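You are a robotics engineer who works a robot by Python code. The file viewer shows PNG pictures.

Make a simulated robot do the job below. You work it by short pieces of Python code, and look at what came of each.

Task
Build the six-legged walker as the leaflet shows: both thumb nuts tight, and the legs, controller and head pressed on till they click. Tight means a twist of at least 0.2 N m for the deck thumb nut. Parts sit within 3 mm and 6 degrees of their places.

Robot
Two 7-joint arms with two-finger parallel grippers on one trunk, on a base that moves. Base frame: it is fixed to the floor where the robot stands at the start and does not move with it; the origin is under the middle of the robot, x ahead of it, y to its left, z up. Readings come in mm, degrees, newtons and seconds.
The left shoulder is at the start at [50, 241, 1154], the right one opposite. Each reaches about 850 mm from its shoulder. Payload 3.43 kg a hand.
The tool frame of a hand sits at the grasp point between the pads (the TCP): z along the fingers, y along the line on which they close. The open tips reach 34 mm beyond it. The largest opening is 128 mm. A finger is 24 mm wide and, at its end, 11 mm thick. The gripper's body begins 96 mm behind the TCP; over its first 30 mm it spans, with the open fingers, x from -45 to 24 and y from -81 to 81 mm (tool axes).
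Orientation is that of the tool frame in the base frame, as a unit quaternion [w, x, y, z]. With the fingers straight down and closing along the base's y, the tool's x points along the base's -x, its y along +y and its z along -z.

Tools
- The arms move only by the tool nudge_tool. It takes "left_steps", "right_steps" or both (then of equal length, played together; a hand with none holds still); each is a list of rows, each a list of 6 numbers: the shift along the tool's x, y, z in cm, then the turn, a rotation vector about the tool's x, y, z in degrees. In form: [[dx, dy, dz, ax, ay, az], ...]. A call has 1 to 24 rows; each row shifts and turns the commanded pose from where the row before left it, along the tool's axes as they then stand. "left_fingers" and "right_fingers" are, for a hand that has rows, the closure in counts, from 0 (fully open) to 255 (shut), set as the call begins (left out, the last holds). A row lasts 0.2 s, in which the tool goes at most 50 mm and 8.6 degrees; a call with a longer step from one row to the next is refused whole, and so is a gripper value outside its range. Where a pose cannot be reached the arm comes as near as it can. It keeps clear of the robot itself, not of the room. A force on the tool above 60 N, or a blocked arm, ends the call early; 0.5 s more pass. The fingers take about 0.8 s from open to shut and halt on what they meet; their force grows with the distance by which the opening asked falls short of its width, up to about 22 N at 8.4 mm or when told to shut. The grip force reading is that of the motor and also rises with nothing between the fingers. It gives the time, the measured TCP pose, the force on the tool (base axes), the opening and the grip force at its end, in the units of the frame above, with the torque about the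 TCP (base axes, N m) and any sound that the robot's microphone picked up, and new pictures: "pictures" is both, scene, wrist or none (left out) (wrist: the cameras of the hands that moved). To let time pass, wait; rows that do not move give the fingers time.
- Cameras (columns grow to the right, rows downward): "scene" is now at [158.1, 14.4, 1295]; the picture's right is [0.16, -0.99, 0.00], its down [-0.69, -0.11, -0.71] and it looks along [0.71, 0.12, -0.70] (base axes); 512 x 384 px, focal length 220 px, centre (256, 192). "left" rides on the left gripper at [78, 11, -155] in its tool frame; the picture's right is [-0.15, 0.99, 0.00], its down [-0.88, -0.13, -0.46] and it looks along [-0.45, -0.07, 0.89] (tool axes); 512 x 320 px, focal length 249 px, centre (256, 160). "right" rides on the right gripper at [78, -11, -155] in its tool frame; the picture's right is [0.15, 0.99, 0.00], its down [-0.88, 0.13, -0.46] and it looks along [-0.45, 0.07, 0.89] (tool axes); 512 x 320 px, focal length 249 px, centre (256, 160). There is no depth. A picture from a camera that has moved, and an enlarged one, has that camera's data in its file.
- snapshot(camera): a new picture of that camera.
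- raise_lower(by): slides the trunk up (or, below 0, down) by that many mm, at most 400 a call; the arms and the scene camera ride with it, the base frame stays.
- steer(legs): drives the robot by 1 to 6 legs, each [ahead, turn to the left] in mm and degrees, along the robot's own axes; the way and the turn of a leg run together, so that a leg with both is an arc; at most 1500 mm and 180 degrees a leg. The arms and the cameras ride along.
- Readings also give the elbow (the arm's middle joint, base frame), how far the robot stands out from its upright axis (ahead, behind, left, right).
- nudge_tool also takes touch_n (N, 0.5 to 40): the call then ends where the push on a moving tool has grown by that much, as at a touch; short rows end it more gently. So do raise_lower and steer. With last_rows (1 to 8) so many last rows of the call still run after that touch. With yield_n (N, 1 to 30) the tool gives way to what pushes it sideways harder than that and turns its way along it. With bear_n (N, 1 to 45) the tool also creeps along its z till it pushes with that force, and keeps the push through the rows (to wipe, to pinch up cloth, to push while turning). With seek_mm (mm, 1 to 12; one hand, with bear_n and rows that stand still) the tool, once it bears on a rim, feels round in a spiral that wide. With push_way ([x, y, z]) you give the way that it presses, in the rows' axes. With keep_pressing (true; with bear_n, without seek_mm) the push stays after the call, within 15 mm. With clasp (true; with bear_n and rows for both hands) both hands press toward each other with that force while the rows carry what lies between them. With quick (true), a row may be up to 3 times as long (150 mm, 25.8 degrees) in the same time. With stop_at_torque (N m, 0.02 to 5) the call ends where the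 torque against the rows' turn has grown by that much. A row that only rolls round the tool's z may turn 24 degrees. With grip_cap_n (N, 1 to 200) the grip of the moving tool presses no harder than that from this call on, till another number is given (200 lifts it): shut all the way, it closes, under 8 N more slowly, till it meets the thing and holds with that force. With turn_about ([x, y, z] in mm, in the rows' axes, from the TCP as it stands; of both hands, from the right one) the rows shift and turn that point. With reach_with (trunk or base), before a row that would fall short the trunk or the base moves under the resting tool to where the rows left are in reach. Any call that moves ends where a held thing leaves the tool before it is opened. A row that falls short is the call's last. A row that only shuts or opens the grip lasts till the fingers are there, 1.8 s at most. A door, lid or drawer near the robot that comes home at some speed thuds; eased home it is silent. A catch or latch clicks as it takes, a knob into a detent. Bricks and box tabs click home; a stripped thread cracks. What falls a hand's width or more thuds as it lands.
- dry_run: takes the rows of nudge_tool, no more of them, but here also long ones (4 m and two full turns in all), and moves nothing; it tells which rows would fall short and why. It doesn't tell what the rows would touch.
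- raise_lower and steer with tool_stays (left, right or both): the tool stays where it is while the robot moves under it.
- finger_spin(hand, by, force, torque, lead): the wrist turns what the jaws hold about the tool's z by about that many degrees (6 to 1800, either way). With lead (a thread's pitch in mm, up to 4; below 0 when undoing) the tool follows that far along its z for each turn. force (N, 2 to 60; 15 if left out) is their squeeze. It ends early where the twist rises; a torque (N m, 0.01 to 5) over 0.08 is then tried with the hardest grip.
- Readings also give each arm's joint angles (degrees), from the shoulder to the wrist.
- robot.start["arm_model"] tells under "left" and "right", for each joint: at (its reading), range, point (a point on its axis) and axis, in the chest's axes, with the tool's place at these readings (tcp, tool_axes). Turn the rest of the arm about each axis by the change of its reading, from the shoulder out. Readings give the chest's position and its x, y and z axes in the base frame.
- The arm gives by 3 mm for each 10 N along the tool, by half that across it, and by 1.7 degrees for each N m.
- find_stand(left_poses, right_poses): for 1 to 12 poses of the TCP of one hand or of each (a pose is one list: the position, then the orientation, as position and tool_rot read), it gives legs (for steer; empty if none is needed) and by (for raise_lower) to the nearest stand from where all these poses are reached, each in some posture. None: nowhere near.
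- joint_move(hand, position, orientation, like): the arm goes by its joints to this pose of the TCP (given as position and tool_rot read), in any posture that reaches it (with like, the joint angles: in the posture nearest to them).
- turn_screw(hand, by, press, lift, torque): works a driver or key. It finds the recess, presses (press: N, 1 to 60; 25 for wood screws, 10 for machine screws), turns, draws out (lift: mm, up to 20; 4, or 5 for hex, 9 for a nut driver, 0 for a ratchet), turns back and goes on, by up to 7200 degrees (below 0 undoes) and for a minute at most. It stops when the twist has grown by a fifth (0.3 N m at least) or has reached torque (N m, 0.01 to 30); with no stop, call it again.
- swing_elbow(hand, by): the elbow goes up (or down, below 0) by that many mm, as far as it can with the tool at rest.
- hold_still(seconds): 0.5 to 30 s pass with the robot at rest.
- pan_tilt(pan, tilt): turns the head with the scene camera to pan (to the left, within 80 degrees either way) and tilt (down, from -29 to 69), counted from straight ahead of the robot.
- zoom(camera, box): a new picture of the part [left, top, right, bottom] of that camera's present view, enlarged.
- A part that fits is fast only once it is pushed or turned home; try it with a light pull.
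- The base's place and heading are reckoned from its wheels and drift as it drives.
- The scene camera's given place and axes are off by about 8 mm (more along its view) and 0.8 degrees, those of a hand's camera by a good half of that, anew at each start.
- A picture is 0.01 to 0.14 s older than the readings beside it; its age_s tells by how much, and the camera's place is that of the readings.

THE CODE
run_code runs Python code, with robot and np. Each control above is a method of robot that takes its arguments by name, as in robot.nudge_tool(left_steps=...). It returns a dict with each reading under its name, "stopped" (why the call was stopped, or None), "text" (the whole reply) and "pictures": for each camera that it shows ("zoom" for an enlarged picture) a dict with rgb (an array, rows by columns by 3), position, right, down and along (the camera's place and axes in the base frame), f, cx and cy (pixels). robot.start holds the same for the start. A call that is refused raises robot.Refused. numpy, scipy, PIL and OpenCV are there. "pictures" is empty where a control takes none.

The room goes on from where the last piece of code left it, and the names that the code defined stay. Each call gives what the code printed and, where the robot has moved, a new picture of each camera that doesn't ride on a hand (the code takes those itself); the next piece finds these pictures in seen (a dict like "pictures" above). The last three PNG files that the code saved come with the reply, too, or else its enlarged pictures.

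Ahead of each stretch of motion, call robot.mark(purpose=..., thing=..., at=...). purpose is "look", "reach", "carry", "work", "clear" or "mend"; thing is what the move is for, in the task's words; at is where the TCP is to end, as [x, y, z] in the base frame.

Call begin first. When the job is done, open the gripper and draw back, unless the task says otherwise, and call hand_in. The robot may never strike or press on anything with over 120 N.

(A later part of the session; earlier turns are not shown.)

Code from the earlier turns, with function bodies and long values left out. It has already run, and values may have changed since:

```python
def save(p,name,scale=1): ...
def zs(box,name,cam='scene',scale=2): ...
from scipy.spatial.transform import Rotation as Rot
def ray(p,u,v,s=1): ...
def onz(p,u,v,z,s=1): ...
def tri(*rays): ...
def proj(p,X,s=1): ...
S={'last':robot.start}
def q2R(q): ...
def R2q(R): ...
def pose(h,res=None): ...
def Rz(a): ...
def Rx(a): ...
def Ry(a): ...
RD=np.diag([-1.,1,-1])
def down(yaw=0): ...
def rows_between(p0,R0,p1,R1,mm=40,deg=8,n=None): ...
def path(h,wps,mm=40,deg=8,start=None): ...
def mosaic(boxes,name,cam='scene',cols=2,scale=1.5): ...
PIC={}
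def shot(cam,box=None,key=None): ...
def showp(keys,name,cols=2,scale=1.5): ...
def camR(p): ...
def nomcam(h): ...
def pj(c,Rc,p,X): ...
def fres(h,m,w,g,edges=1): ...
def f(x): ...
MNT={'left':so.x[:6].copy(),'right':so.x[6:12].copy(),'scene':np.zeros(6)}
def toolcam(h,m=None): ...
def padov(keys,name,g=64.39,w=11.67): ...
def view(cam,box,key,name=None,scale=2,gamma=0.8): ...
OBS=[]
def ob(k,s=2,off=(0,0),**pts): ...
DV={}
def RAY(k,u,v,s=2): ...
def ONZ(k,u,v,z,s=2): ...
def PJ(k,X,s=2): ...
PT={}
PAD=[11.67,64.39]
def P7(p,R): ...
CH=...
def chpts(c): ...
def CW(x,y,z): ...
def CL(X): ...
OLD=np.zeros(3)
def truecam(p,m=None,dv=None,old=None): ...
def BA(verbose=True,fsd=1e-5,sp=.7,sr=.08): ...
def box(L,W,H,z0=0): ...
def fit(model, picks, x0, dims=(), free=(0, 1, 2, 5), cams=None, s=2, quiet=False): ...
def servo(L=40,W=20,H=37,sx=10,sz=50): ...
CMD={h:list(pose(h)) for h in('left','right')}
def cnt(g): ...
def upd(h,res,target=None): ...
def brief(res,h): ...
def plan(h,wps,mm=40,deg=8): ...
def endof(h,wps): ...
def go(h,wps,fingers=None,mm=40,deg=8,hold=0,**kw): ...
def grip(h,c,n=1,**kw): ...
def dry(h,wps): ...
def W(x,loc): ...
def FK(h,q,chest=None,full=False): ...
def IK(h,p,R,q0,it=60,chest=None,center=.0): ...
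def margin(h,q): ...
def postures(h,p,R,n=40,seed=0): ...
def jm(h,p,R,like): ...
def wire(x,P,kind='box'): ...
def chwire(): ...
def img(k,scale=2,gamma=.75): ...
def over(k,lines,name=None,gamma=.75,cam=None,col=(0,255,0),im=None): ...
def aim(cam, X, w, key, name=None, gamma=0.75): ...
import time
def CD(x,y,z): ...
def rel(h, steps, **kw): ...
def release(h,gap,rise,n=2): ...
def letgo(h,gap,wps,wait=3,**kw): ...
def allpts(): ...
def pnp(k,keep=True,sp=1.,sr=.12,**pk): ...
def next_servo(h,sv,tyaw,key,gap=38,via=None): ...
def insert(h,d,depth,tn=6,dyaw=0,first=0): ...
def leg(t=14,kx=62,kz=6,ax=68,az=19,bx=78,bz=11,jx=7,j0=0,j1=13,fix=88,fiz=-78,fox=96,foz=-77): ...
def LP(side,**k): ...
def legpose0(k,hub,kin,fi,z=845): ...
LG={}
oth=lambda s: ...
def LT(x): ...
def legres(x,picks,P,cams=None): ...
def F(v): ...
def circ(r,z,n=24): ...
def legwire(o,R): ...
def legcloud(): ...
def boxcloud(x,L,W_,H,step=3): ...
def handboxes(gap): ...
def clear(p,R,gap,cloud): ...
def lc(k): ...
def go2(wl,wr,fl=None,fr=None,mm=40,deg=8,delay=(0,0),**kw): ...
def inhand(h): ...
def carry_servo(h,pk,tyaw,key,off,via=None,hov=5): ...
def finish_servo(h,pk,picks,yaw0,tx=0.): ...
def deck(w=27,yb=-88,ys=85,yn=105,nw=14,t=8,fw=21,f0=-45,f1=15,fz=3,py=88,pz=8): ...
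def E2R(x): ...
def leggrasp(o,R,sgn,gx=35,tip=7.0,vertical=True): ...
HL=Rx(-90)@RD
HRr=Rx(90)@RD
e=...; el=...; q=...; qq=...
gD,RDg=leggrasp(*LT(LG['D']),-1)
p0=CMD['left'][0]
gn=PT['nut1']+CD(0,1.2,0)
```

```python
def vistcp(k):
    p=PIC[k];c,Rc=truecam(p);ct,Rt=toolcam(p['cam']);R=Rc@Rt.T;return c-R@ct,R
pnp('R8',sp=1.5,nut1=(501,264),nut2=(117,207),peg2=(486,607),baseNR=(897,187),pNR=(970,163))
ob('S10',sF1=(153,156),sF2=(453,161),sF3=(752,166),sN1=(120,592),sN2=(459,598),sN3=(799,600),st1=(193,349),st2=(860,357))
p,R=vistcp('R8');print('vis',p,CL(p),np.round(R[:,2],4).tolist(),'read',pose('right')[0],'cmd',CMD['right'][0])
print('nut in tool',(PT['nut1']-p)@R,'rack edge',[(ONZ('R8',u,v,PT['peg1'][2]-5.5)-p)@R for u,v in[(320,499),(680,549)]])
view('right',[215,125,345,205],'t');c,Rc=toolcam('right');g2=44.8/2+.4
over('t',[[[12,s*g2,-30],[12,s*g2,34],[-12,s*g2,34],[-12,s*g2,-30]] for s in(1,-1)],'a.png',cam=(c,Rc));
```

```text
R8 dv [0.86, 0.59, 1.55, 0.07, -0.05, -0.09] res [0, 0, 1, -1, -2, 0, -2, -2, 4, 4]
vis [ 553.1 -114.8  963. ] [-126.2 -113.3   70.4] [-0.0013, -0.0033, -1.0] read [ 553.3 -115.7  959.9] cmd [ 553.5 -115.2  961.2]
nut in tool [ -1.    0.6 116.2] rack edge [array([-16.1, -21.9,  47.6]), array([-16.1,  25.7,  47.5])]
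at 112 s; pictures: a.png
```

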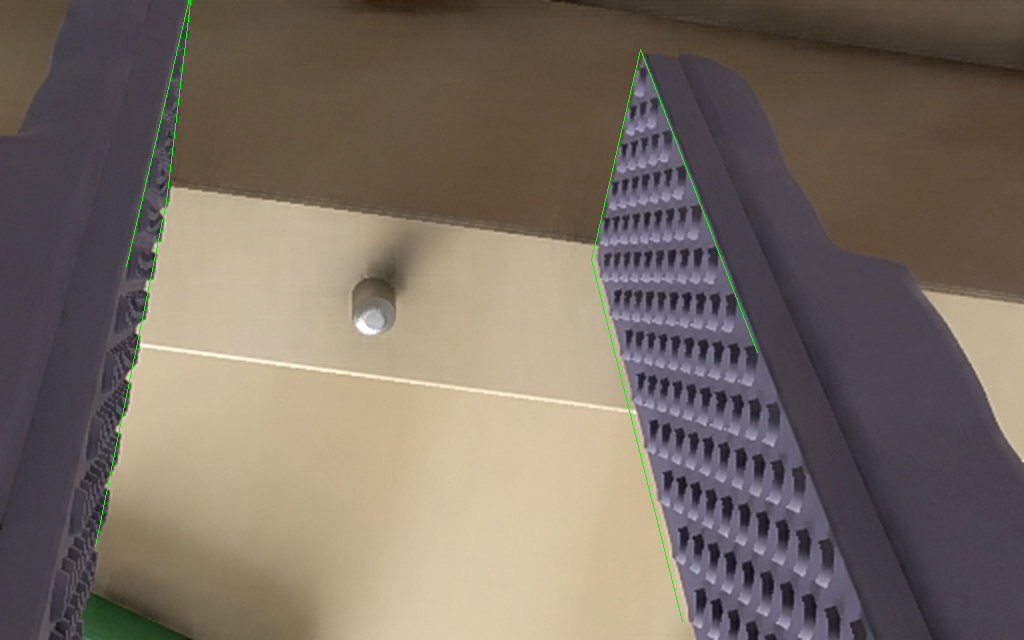

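```python
h='right';p0,R0_=CMD[h];d=R0_@np.array([-.6,.6,0])
res=go(h,[(p0+d+[0,0,-20],None,7)],fingers=cnt(38),touch_n=5)
if not res['stopped']:
    p0=CMD[h][0];res=go(h,[(p0+[0,0,-55],None,14),(p0+[0,0,-70],None,8)])
    if not res['stopped'] and np.linalg.norm(res['right_ft_force'])<4:res=grip(h,255)
view('right',[205,95,325,170],'R9','a.png');
```

```text
err [0.3 0.4 0.5] [-0.15, 0.05, 0.03]
right t 113.0 p [ 554.4 -115.3  941.7] yaw -86.5 z [-0.001, -0.004, -1.0] F [-0.2, -0.1, 0.6] T [0.01, 0.0, -0.02] gap 38.0 gf 0.1  
   q [101.8, 36.8, -98.1, 122.6, -82.6, 84.3, -8.6] cz 1154.5 ["right joints allow a turn about the tool's z of: [180.0, -160.0]"]
   err [-0.8  0.  -0.7] [-0.1, 0.03, 0.02]
right t 114.7 p [ 553.4 -115.6  870.7] yaw -86.5 z [-0.001, -0.004, -1.0] F [-0.1, -0.5, -0.6] T [0.01, 0.0, 0.05] gap 38.0 gf 0.0  
   q [94.4, 35.7, -104.8, 122.0, -93.5, 77.9, -7.2] cz 1157.4 ["right joints allow a turn about the tool's z of: [180.0, -160.0]"]
right t 115.2 p [ 553.5 -115.7  870.5] yaw -86.5 z [-0.001, -0.004, -1.0] F [1.3, 0.1, -0.4] T [0.03, 0.0, -0.02] gap 25.0 gf 21.6  
   q [94.4, 35.7, -104.8, 122.1, -93.6, 77.9, -7.1] cz 1157.4 ["right joints allow a turn about the tool's z of: [180.0, -160.0]"]
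at 115 s; pictures: scene, a.png
```

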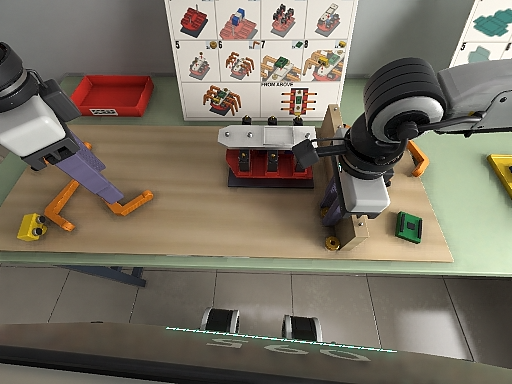

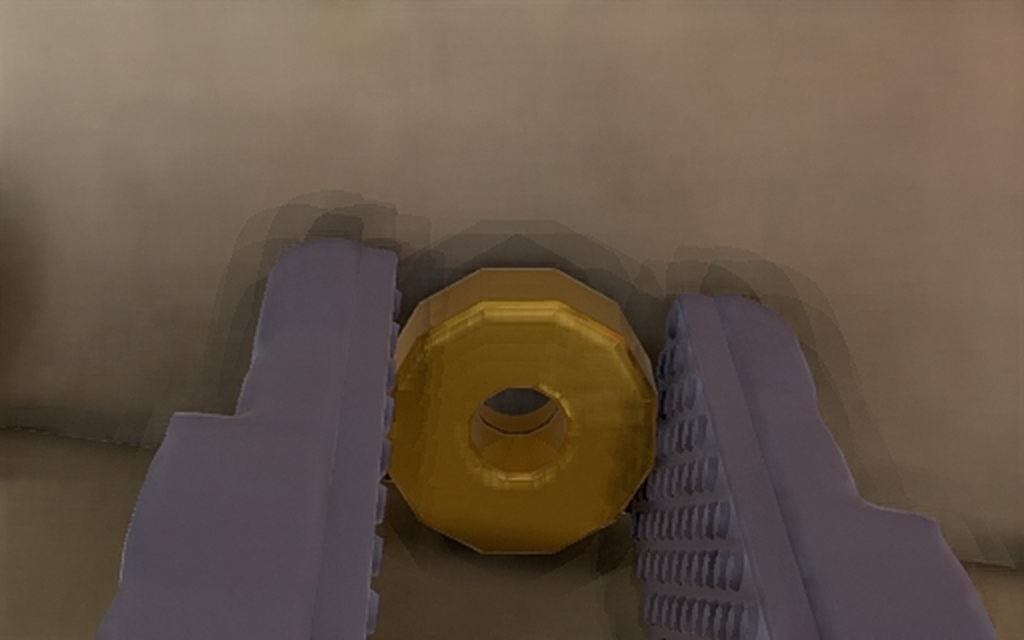

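```python
def nut(Rr=13,H=12):
    P={'c':(0,0,0)}
    for i in range(12):
        a=np.radians(15+30*i);P['t%d'%i]=(Rr*np.cos(a),Rr*np.sin(a),0);P['b%d'%i]=(Rr*np.cos(a),Rr*np.sin(a),H)
    return P
NI,nd=fit(nut,{'R9':dict(c=(521,429),t11=(483,302),t0=(560,302),t6=(485,554),t5=(555,553),b11=(483,268),b0=(556,268),t2=(655,391),t3=(654,457))},[0,0,26.2,0,0,-8],[13,12],free=(0,1,5),cams=inhand('right'))
tR=down(CH['yaw']-90);NH=nd[1]
off=np.array([NI[0],NI[1],26.2+NH]);tp=CW(0,CH['sy2'],CH['sz']+5)-tR@off;tp[2]-=1.3
robot.mark(purpose='carry',thing='thumb nut',at=(tp-[0,0,8]).tolist())
p0=CMD['right'][0]
res=go('right',[(p0+CD(0,5,15),None,8),(p0+CD(0,12,105),None,30),(tp+CD(-25,-8,22),tR),(tp+[0,0,12],tR,15),(tp,None,8)])
view('right',[170,40,370,200],'Nw','a.png',gamma=1.);aim('scene',CW(0,-50,45),85,'Ns','b.png',gamma=.9);
```

```text
pose [-0.87, 0.27, 26.2, 0.0, 0.0, -9.3] dims [12.92, 9.11] res [0, 1, 0, 0, -2, -1, 0, -3, 1, -3, 0, 1, -2, 0, 2, 3, 1, 4]
   err [0.6 0.2 0.1] [-0.25, 0.07, 0.05]
right t 118.2 p [676.6 -61.9 974.4] yaw -86.5 z [-0.001, -0.004, -1.0] F [-0.7, 0.0, -1.1] T [0.02, 0.02, 0.0] gap 24.9 gf 21.9  
   q [101.2, 20.6, -95.2, 88.6, -79.6, 89.2, -26.0] cz 1155.1 ["right joints allow a turn about the tool's z of: [220.0, -140.0]"]
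at 118 s; pictures: scene, a.png, b.png
```

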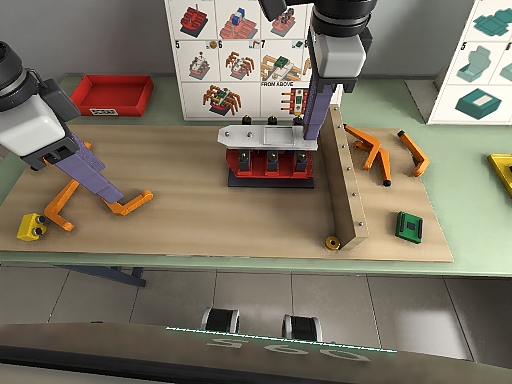

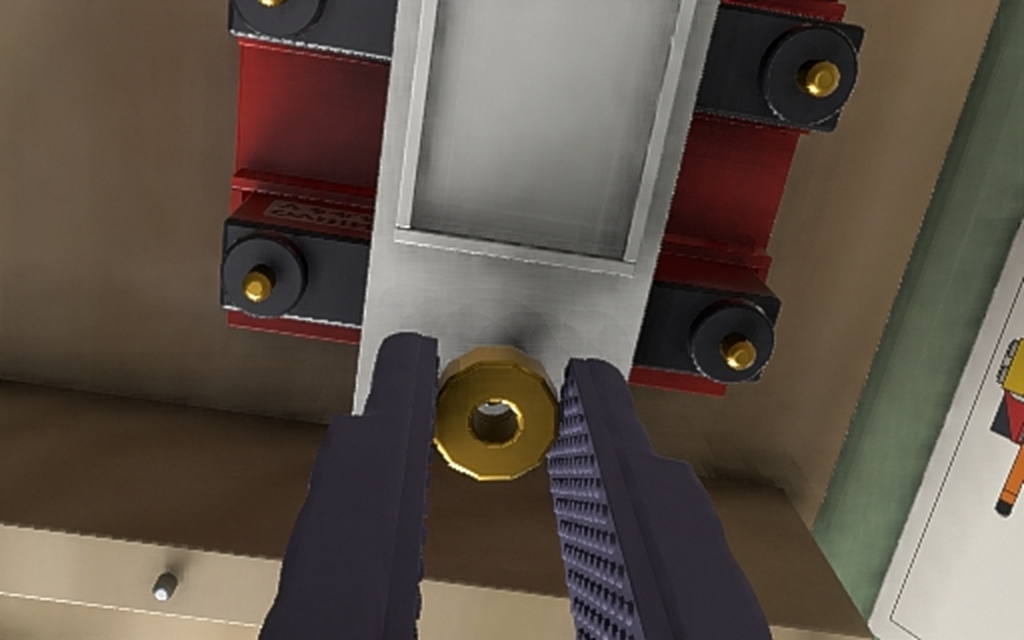

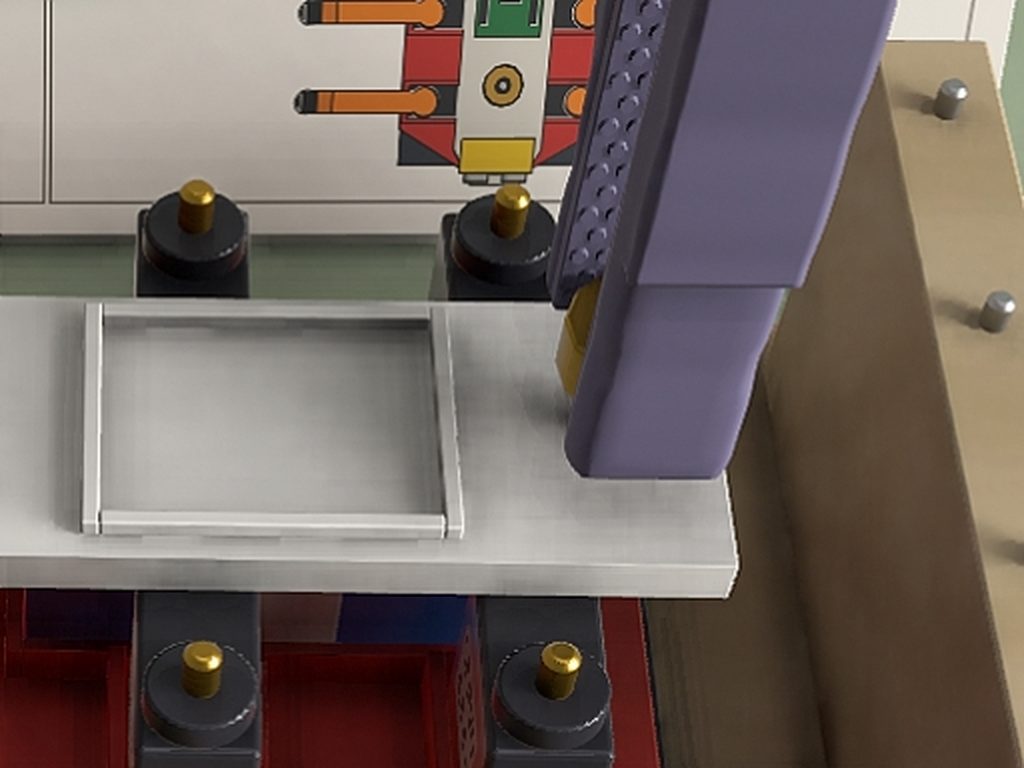

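```python
ob('Nw',sF2=(822,80),sF3=(740,356),sN3=(255,289),peg3=(161,592),fbM=(394,241),fbP=(635,276))
ob('Ns',sF2=(197,189),sF3=(513,195),sN2=(202,652),sN3=(563,653),peg5=(953,91),peg4=(1001,303),ffP=(85,303),fbP=(446,307),fbM=(464,531),ffM=(82,527))
ob('S10',ffP=(346,270),fbP=(690,273),fbM=(707,487),ffM=(343,483))
ob('Dw2',sN1=(206,96),sN2=(279,348),sF1=(701,12),sF2=(709,283),st1=(457,103),st2=(530,561),ffM=(375,249),ffP=(587,216),fbM=(427,480),fbP=(610,456))
def BA(sp=.9,sr=.1,verbose=False,iters=6):
    ck=list(CH);cn=set(chpts(CH))
    names=sorted({o[1] for o in OBS if o[1] not in cn and len({PIC[q[0]]['view'] for q in OBS if q[1]==o[1]})>1})
    obs=[o for o in OBS if o[1] in names or o[1] in cn]
    views=list({PIC[o[0]]['view'] for o in obs});nv=len(views);i0=23+len(ck);i1=i0+6*nv
    X0=[PT[n] if n in PT else tri(*[RAY(o[0],o[2],o[3],1) for o in obs if o[1]==n])[0] for n in names]
    x=np.r_[MNT['left'],MNT['right'],MNT['scene'],PAD,OLD,[CH[k] for k in ck],np.concatenate([DV.get(v,np.zeros(6)) for v in views]),np.ravel(X0)]
    keys=sorted({o[0] for o in obs});idx={k:([o[1] for o in obs if o[0]==k],np.array([o[2:] for o in obs if o[0]==k])) for k in keys}
    rv=np.concatenate([[views.index(PIC[k]['view'])]*2*len(idx[k][0]) for k in keys]);rp=np.concatenate([np.repeat([names.index(n) if n in names else -1 for n in idx[k][0]],2) for k in keys])
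    def Fo(x):
        M={'left':x[:6],'right':x[6:12],'scene':x[12:18]};dv=x[i0:i1].reshape(-1,6);X=dict(zip(names,x[i1:].reshape(-1,3)));X.update(chpts(dict(zip(ck,x[23:i0]))));out=[]
        for k in keys:
            p=PIC[k];c,Rc=truecam(p,M[p['cam']],dv[views.index(p['view'])],x[20:23]);ii,uv=idx[k]
            out.append((pj(c,Rc,p,[X[i] for i in ii])-uv).ravel()/np.hypot(0.7,p['f']*0.0006))
        return np.concatenate(out)
    def Fp(x):return np.r_[fres('left',x[:6],x[18],x[19],.3),fres('right',x[6:12],x[18],x[19],.3),x[:3]/4,x[3:6]/.5,x[6:9]/4,x[9:12]/.5,x[12:15]/[8,8,16],x[15:18]/.8,(x[19]-64.4)/.4,x[20:23]/[3,3,.3]]
    for it in range(iters):
        r0=Fo(x);p0=Fp(x);J=np.zeros((len(r0),len(x)));Jp=np.zeros((len(p0),len(x)));e=1e-4;ar=np.arange(len(r0))
        for j in range(i0):
            y=x.copy();y[j]+=e;J[:,j]=(Fo(y)-r0)/e
            if j<23:Jp[:,j]=(Fp(y)-p0)/e
        for j in range(6):
            y=x.copy();y[i0+j:i1:6]+=e;J[ar,i0+6*rv+j]=(Fo(y)-r0)/e
        for j in range(3):
            y=x.copy();y[i1+j::3]+=e;m=rp>=0;J[ar[m],i1+3*rp[m]+j]=((Fo(y)-r0)/e)[m]
        w=1/np.sqrt(1+(r0/2)**2);wp=1/np.sqrt(1+(p0/2)**2);pr=np.zeros(len(x));pr[i0:i1]=np.tile([1/sp**2]*3+[1/sr**2]*3,nv)
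        H=J.T@(J*w[:,None])+Jp.T@(Jp*wp[:,None])+np.diag(pr+1e-6);x=x-np.linalg.solve(H,J.T@(w*r0)+Jp.T@(wp*p0)+pr*x)
    MNT['left'],MNT['right'],MNT['scene']=x[:6].copy(),x[6:12].copy(),x[12:18].copy();PAD[:]=x[18:20];OLD[:]=x[20:23];CH.update(zip(ck,[float(v) for v in x[23:i0]]))
    for v,d in zip(views,x[i0:i1].reshape(-1,6)):DV[v]=d
    for n,X in zip(names,x[i1:].reshape(-1,3)):PT[n]=X
    r0=Fo(x);lab=[(k,n) for k in keys for n in idx[k][0] for _ in(0,1)]
    print('rms',np.sqrt((r0**2).mean()).round(2),'out',[(lab[i],round(r0[i],1)) for i in np.where(np.abs(r0)>3.5)[0]],{h:MNT[h].round(2).tolist() for h in MNT},[round(CH[k],2) for k in('cx','cy','cz','yaw','sy1','sy2','sz')])
t=time.time();BA();print(time.time()-t)
print({n:CL(PT[n]).round(1).tolist() for n in['sF1','sF2','sF3','sN1','sN2','sN3','ffM','ffP','fbM','fbP']})
p,R=vistcp('Nw');st=CW(0,CH['sy2'],CH['sz']);print('tcp',CL(p),'stud in tool',(st-p)@R,'read',CL(pose('right')[0]))
c,Rc=toolcam('right');pp=PIC['Nw'];d=Rc@np.array([(496/2-pp['cx'])/pp['f'],(422/2-pp['cy'])/pp['f'],1]);print('nut top centre in tool',c+d*(26.2-c[2])/d[2])
view('right',[215,110,300,163],'Nw2');over('Nw2',[np.array(circ(3.2,0))+st,np.array(circ(4,-2))+st,np.array(circ(4.5,26.2))@R.T+p+R@[NI[0],NI[1],0]],'a.png',gamma=.8);
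```

```text
rms 4.9 out [(('L1c', 'pnF'), np.float64(4.3)), (('Ns', 'peg5'), np.float64(16.4)), (('Ns', 'peg5'), np.float64(96.9)), (('Ns', 'peg4'), np.float64(19.2)), (('Ns', 'peg4'), np.float64(108.8)), (('R2c', 'pFR'), np.float64(-5.8))] {'left': [0.1, -1.44, -3.14, -0.1, -0.08, 0.24], 'right': [-3.49, -5.5, 1.16, 0.65, -0.69, -0.15], 'scene': [-1.39, -0.11, 26.29, -0.38, -0.43, 0.44]} [672.04, 5.72, 892.61, 3.38, 45.04, -68.98, 42.65]
3.3403334617614746
{'sF1': [51.2, 54.4, 39.3], 'sF2': [50.8, -0.6, 39.0], 'sF3': [50.8, -55.1, 38.8], 'sN1': [-51.0, 55.0, 39.4], 'sN2': [-51.4, -0.3, 39.2], 'sN3': [-50.1, -55.5, 38.6], 'ffM': [-24.0, 18.5, 36.1], 'ffP': [24.8, 18.4, 37.4], 'fbM': [-23.8, -42.7, 36.1], 'fbP': [25.0, -42.4, 37.2]}
tcp [  0.8 -68.9  82.4] stud in tool [ 0.1 -0.9 39.8] read [  0.6 -67.8  81.8]
nut top centre in tool [-1.   0.3 26.2]
at 118 s; pictures: a.png
```

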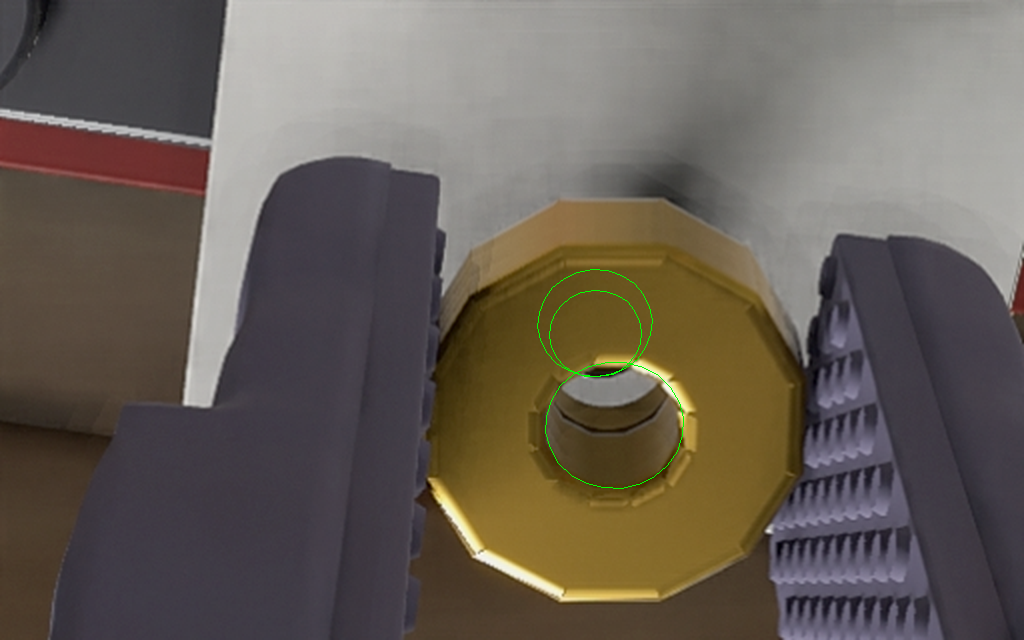

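```python
OBS[:]=[o for o in OBS if not(o[0]=='Ns' and o[1] in('peg4','peg5'))];BA()
p,R=vistcp('Nw');st=CW(0,CH['sy2'],CH['sz']);s_=(st-p)@R;print(s_)
d=CMD['right'][1]@np.array([s_[0]+.95,s_[1]-.3,0]);p0=CMD['right'][0]
res=go('right',[(p0+d,None,3),(p0+d+[0,0,-11],None,2)],touch_n=4)
view('right',[170,40,370,200],'Nw3','a.png',gamma=1.)
```

```text
rms 0.71 out [(('L1c', 'pnF'), np.float64(4.3)), (('R2c', 'pFR'), np.float64(-5.6))] {'left': [0.21, -1.42, -3.22, -0.12, -0.08, 0.21], 'right': [-3.28, -5.54, 1.11, 0.6, -0.69, -0.15], 'scene': [-1.34, -0.13, 26.59, -0.34, -0.43, 0.38]} [672.14, 5.82, 892.9, 3.42, 45.04, -68.93, 42.62]
[-0.  -0.7 39.8]
right t 119.7 p [677.2 -61.  970.5] yaw -86.5 z [0.003, -0.003, -1.0] F [2.3, 0.0, 0.2] T [0.01, -0.03, 0.02] gap 24.9 gf 22.0 STOP stopped in row 5 (right hand): the force on the tool changed by as much as was asked; the commanded pose now lies on the row's line, as far along as the tool got
   q [100.9, 20.8, -95.3, 89.1, -80.0, 88.8, -25.6] cz 1155.1 ["right joints allow a turn about the tool's z of: [200.0, -140.0]", "stopped in row 5 (right hand): the force on the tool changed by as much as was asked; the commanded pose now lies on the row's line, as far along as the tool got"]
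at 120 s; pictures: scene, a.png
```

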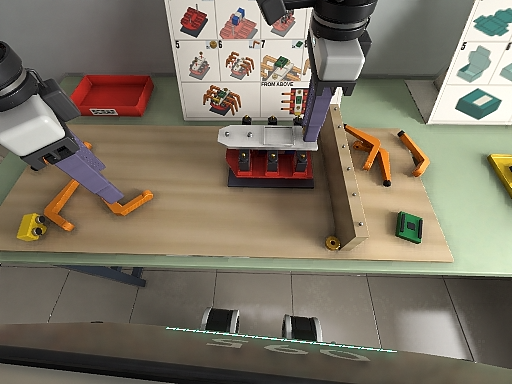

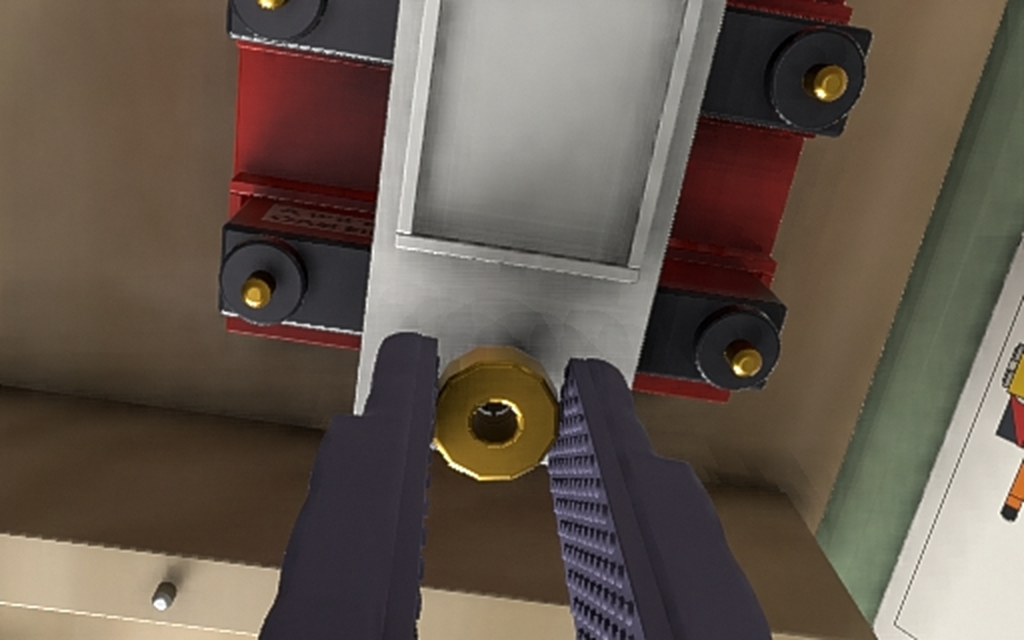

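```python
pnp('Nw3',sp=1.5,sF2=(828,85),sF3=(746,363),sN3=(255,295),peg3=(160,601),fbM=(395,248),fbP=(639,282))
p,R=vistcp('Nw3');print('tcp',CL(p),'stud in tool',(st-p)@R)
view('right',[215,110,300,163],'Nw2');over('Nw2',[np.array(circ(3.2,0))+st,np.array(circ(4,-2))+st],'a.png',gamma=.6);aim('scene',CW(0,-60,45),60,'t','b.png',gamma=.9);
```

```text
Nw3 dv [0.12, -0.21, -0.03, 0.01, -0.02, -0.01] res [1, -1, 0, 1, 1, 0, 1, -1, 0, 0, -2, 1]
tcp [  0.1 -68.3  79.3] stud in tool [-0.5 -0.2 36.7]
at 120 s; pictures: a.png, b.png
```

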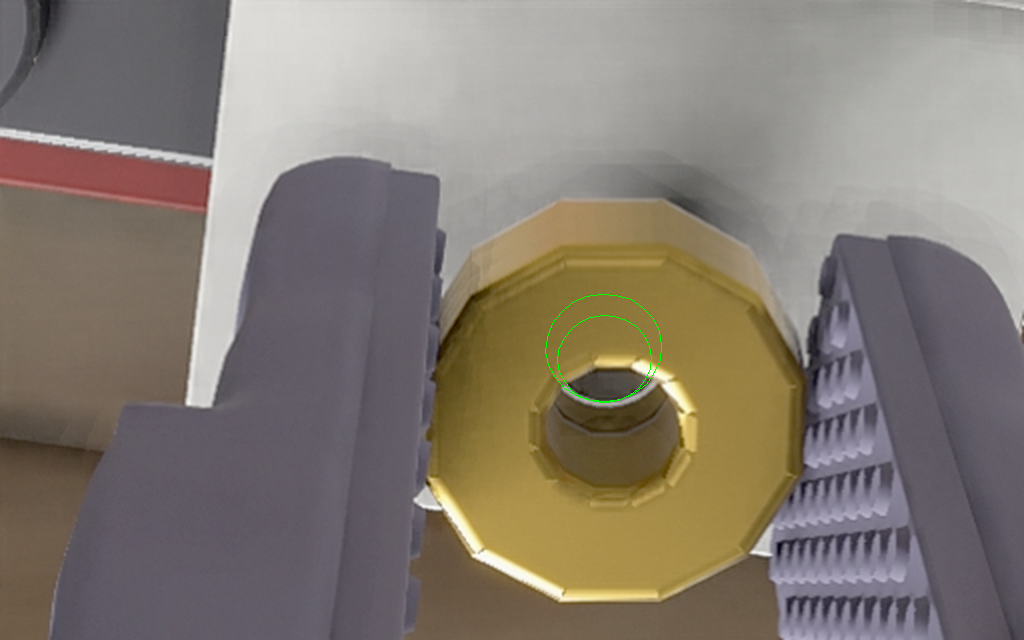

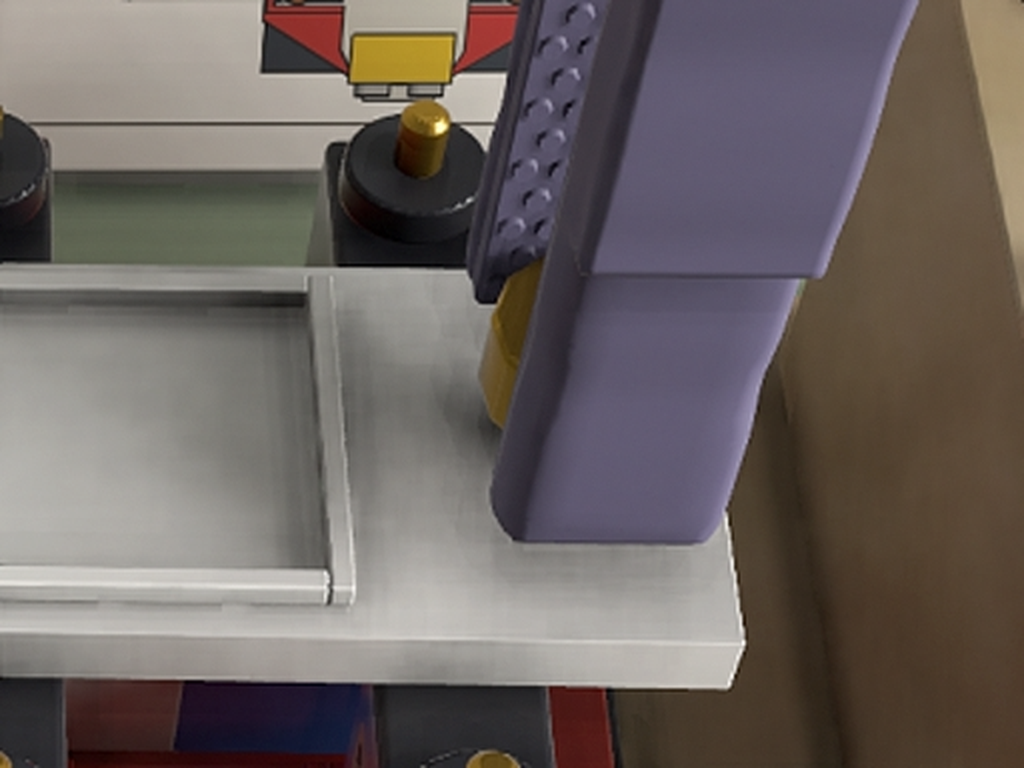

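```python
robot.mark(purpose='work',thing='thumb nut',at=(pose('right')[0]-[0,0,7]).tolist())
res=robot.nudge_tool(right_steps=[[0]*6]*3+[[0,0,0,0,0,15]]*12,bear_n=6,turn_about=[-.9,.3,0]);upd('right',res);brief(res,'right')
view('right',[170,40,370,200],'Nw4','a.png',gamma=1.);view('right',[215,110,300,163],'Nw2','b.png',gamma=.6)
```

```text
right t 123.2 p [676.7 -64.3 970.8] yaw 93.7 z [0.001, 0.004, -1.0] F [1.2, -0.9, 4.7] T [-0.07, -0.11, -0.02] gap 24.9 gf 22.2  
   q [107.2, 20.1, -103.9, 89.2, -73.7, 82.5, 152.5] cz 1155.1 ["right joints allow a turn about the tool's z of: [20.0, -320.0]"]
at 123 s; pictures: scene, a.png, b.png
```

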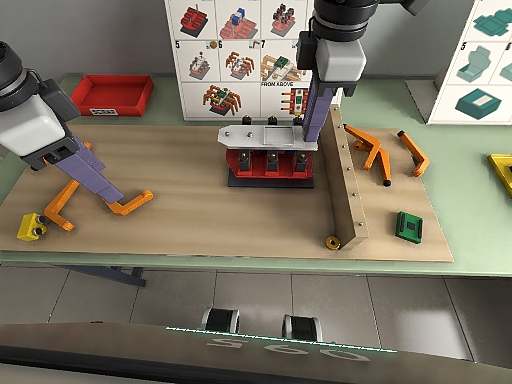

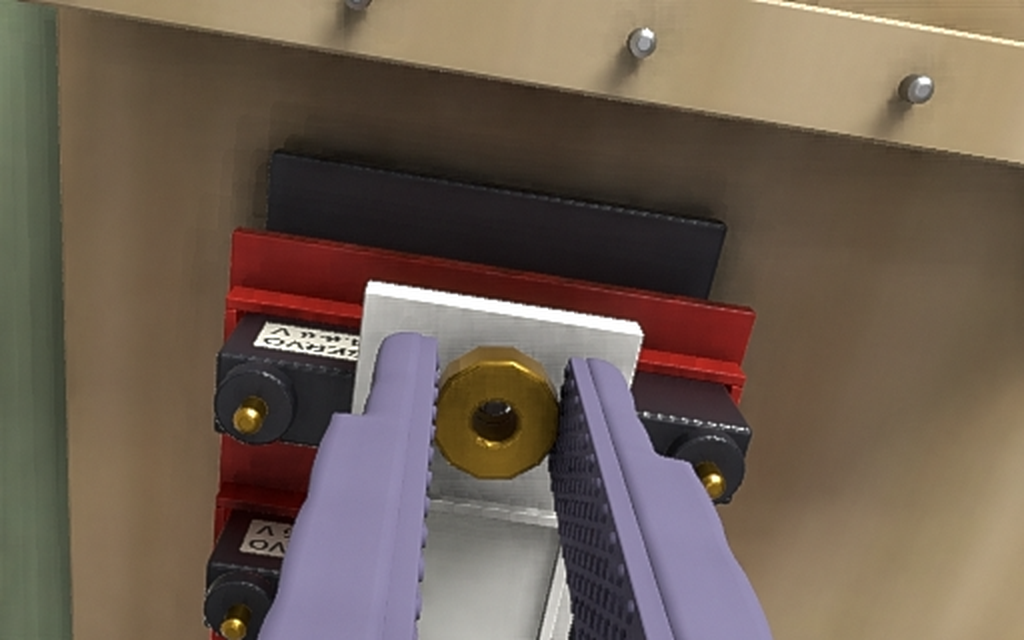

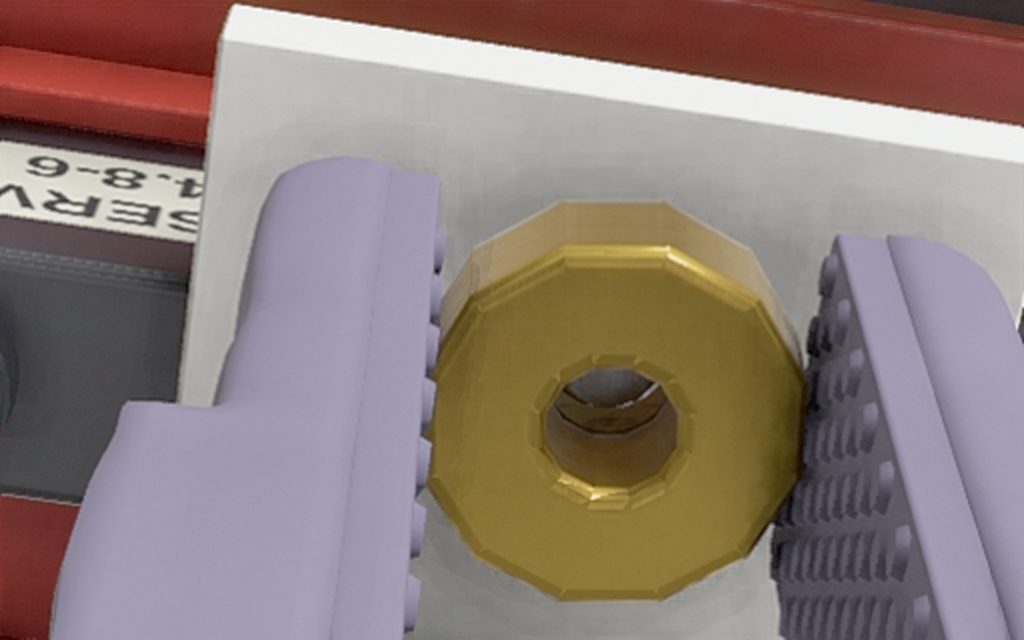

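```python
pnp('Nw4',sp=1.5,sF3=(246,420),sF2=(233,630),sN3=(715,486),peg4=(645,42),peg3=(921,88),pFR=(233,236),pNR=(754,312),baseNR=(725,227))
BA()
st=CW(0,CH['sy2'],CH['sz'])
for k in('Nw','Nw3','Nw4'):
    p,R=vistcp(k);print(k,'tcp',CL(p),'stud in tool',(st-p)@R)
```

```text
Nw4 dv [-1.76, -0.85, -0.64, -0.11, -0.02, 0.05] res [2, 2, 1, 1, -4, 1, -1, 0, 1, 0, 0, -4, 3, 0, -5, -7]
rms 0.72 out [(('L1c', 'pnF'), np.float64(4.3)), (('R2c', 'pFR'), np.float64(-5.4))] {'left': [0.15, -1.33, -3.25, -0.1, -0.1, 0.2], 'right': [-3.53, -5.53, 1.05, 0.67, -0.68, -0.14], 'scene': [-1.31, -0.15, 26.67, -0.33, -0.45, 0.39]} [672.21, 5.91, 892.87, 3.42, 45.03, -68.94, 42.61]
Nw tcp [  0.6 -68.8  82.8] stud in tool [-0.  -0.7 40.2]
Nw3 tcp [  0.1 -68.3  79.7] stud in tool [-0.5 -0.2 37.1]
Nw4 tcp [  0.  -69.6  78.7] stud in tool [-0.6  0.1 36.1]
at 123 s; pictures: none, as the robot has not moved
```

```python
res=robot.nudge_tool(right_steps=[[0]*6]*2+[[-.075,.02,0,0,0,0]]+[[0,0,0,0,0,-22.5]]*8,right_fingers=cnt(34));upd('right',res);brief(res,'right')
view('right',[170,40,370,200],'Nw5')
res=robot.finger_spin(hand='right',by=720,force=15,torque=0.3,lead=1.5);upd('right',res);print(res['text'])
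view('right',[170,40,370,200],'Nw6');showp(['Nw5','Nw6'],'a.png',1,2);aim('scene',CW(0,-60,45),60,'t','b.png',gamma=.9);
```

```text
right t 126.7 p [674.7 -62.7 967.5] yaw -86.5 z [0.001, -0.001, -1.0] F [0.3, 0.1, 0.2] T [0.04, -0.02, 0.01] gap 34.0 gf 0.0  
   q [98.4, 21.1, -92.9, 89.5, -82.3, 90.2, -25.2] cz 1158.7 ["right joints allow a turn about the tool's z of: [200.0, -140.0]"]
clock: 166.3
left_position: [537.7, 287.1, 964.0]
left_tool_rot: [0.002, 0.379, 0.925, 0.0]
left_ft_force: [-0.2, -0.1, 1.1]
left_mean force: [-0.06, 0.2, 0.06]
left_wrist_torque: [0.0, 0.01, 0.0]
left_finger_gap: 67.3
left_gripper_force: 0.0
left_joint angles: [88.3, 72.4, -79.2, 130.5, 95.4, -97.1, 13.7]
left_elbow: [366.9, 533.2, 1158.5]
right_position: [675.6, -62.4, 965.0]
right_tool_rot: [-0.003, 0.729, -0.684, -0.001]
right_ft_force: [0.0, 0.4, 0.3]
right_mean force: [0.23, -0.16, 0.28]
right_wrist_torque: [0.01, 0.04, -0.02]
right_finger_gap: 39.1
right_gripper_force: 0.0
right_joint angles: [92.1, 21.2, -84.9, 89.6, -88.1, 95.4, 155.0]
right_elbow: [548.0, -335.5, 1170.3]
trunk travel left (down, up): [-329.0, 72.0]
robot x, y, heading: [204.4, -0.1, 0.1]
stands out: [541.0, 280.0, 594.0, 395.0]
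chest position: [202.4, -0.4, 1159.1]
chest axes: [[1.0, 0.0019, 0.0], [-0.0019, 1.0, 0.0], [0.0, 0.0, 1.0]]
head pan, tilt: [5.0, 59.9]
fingers rolled: 720.0
strokes: 5
at 166 s; pictures: scene, a.png, b.png
```

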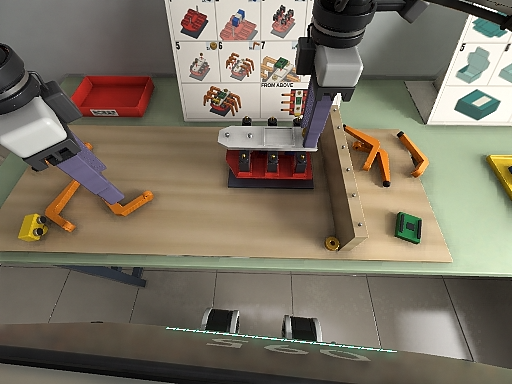

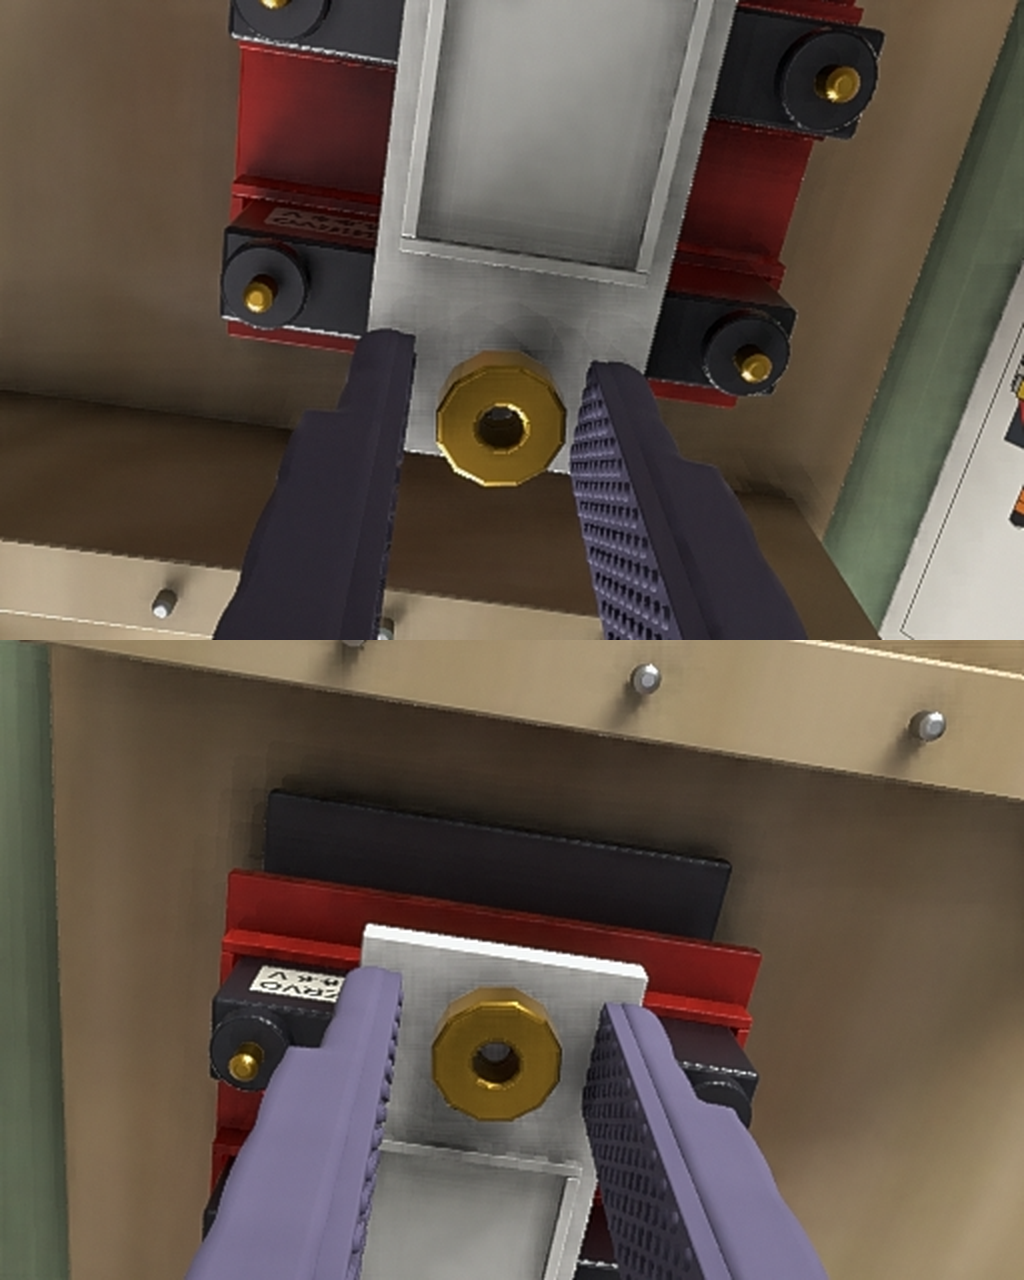

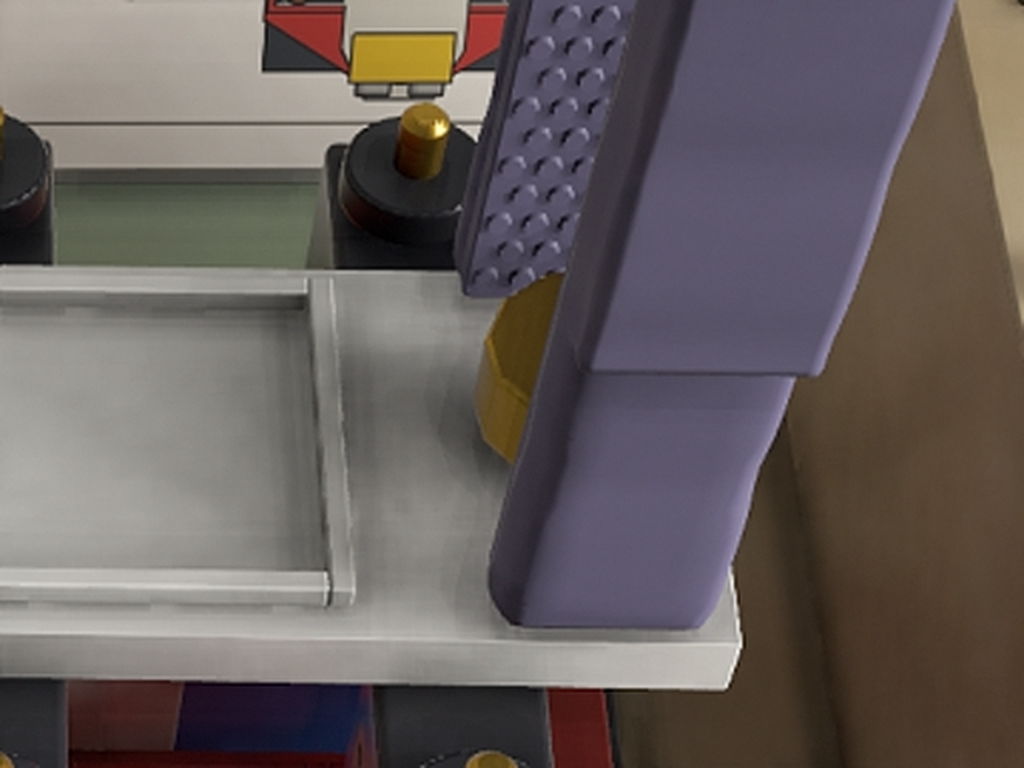

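```python
pnp('Nw6',sp=1.5,sF3=(242,428),peg4=(649,38),peg3=(932,86),pFR=(230,236),pNR=(762,314),baseNR=(731,226))
pnp('Nw5',sp=1.5,sF2=(843,86),sF3=(757,369),sN3=(257,299),peg3=(160,607),fbM=(401,251),fbP=(648,286))
def nutz(k,u,v):
    o,d=RAY(k,u,v);st=CW(0,CH['sy2'] if CL(o)[1]<45 and abs(CL(vistcp(k)[0])[1]+69)<20 else CH['sy1'],0)
    t=((st-o)[:2]@d[:2])/(d[:2]@d[:2]);return CL(o+d*t)
for k,uv in(('Nw3',(496,422)),('Nw4',(494,422)),('Nw5',(501,429)),('Nw6',(496,424))):print(k,'tcp',CL(vistcp(k)[0]),'nut top',nutz(k,*uv))
view('right',[215,110,300,163],'Nw2','b.png',gamma=.6)
```

```text
Nw6 dv [-0.36, -0.4, -1.23, -0.03, -0.02, -0.03] res [1, -1, 0, 2, 1, 0, -1, -1, 0, 1, -2, -1]
Nw5 dv [-0.33, -0.24, -0.31, -0.0, -0.0, 0.02] res [0, -1, 0, 0, 1, 0, 1, 0, -1, 0, -1, 1]
Nw3 tcp [  0.1 -68.3  79.7] nut top [  0.3 -68.9  54.8]
Nw4 tcp [  0.  -69.6  78.7] nut top [  0.3 -68.9  53.4]
Nw5 tcp [ -1.1 -68.8  76.1] nut top [ -0.  -68.9  55.1]
Nw6 tcp [  0.1 -69.1  74.1] nut top [  0.1 -68.9  51.2]
at 166 s; pictures: b.png
```

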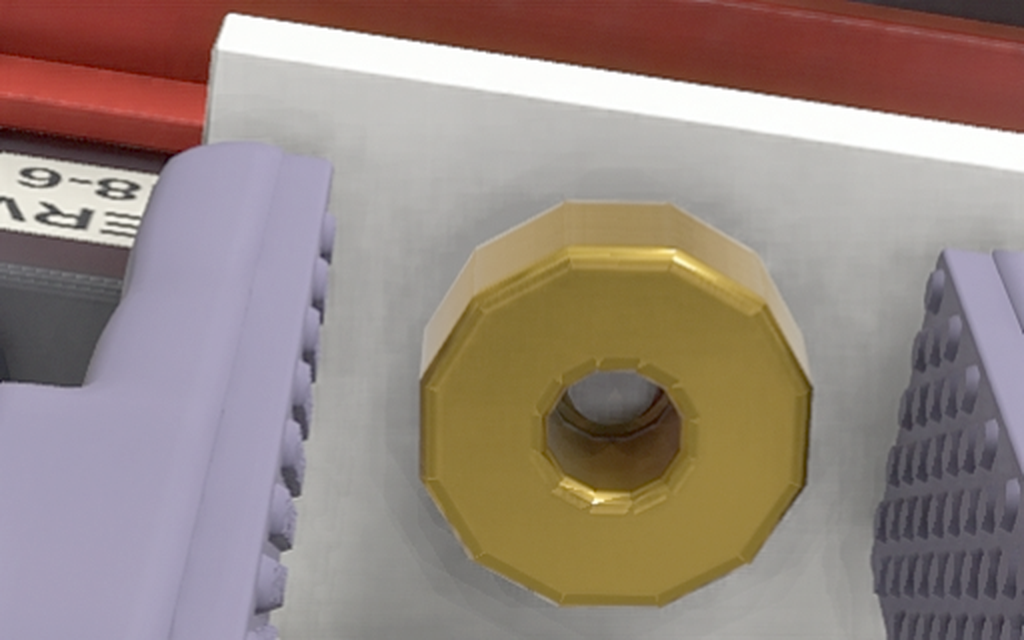

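```python
res=robot.finger_spin(hand='right',by=1800,force=15,torque=0.3,lead=0.4);upd('right',res);brief(res,'right')
view('right',[170,40,370,200],'Nw7');view('right',[215,110,300,163],'Nw2');showp(['Nw7','Nw2'],'a.png',1,2);aim('scene',CW(0,-60,45),60,'t','b.png',gamma=.9);
```

```text
right t 226.7 p [680.2 -61.7 964.6] yaw -127.9 z [0.004, 0.006, -1.0] F [-0.4, 0.1, 0.9] T [0.0, 0.04, -0.02] gap 59.3 gf 0.1 STOP the twist at the wrist rose to the torque asked for
   q [88.6, 20.5, -80.5, 88.8, -91.6, 98.6, 16.0] cz 1159.1 ['fingers rolled: 577.0', 'strokes: 6', 'stopped: the twist at the wrist rose to the torque asked for']
at 227 s; pictures: scene, a.png, b.png
```

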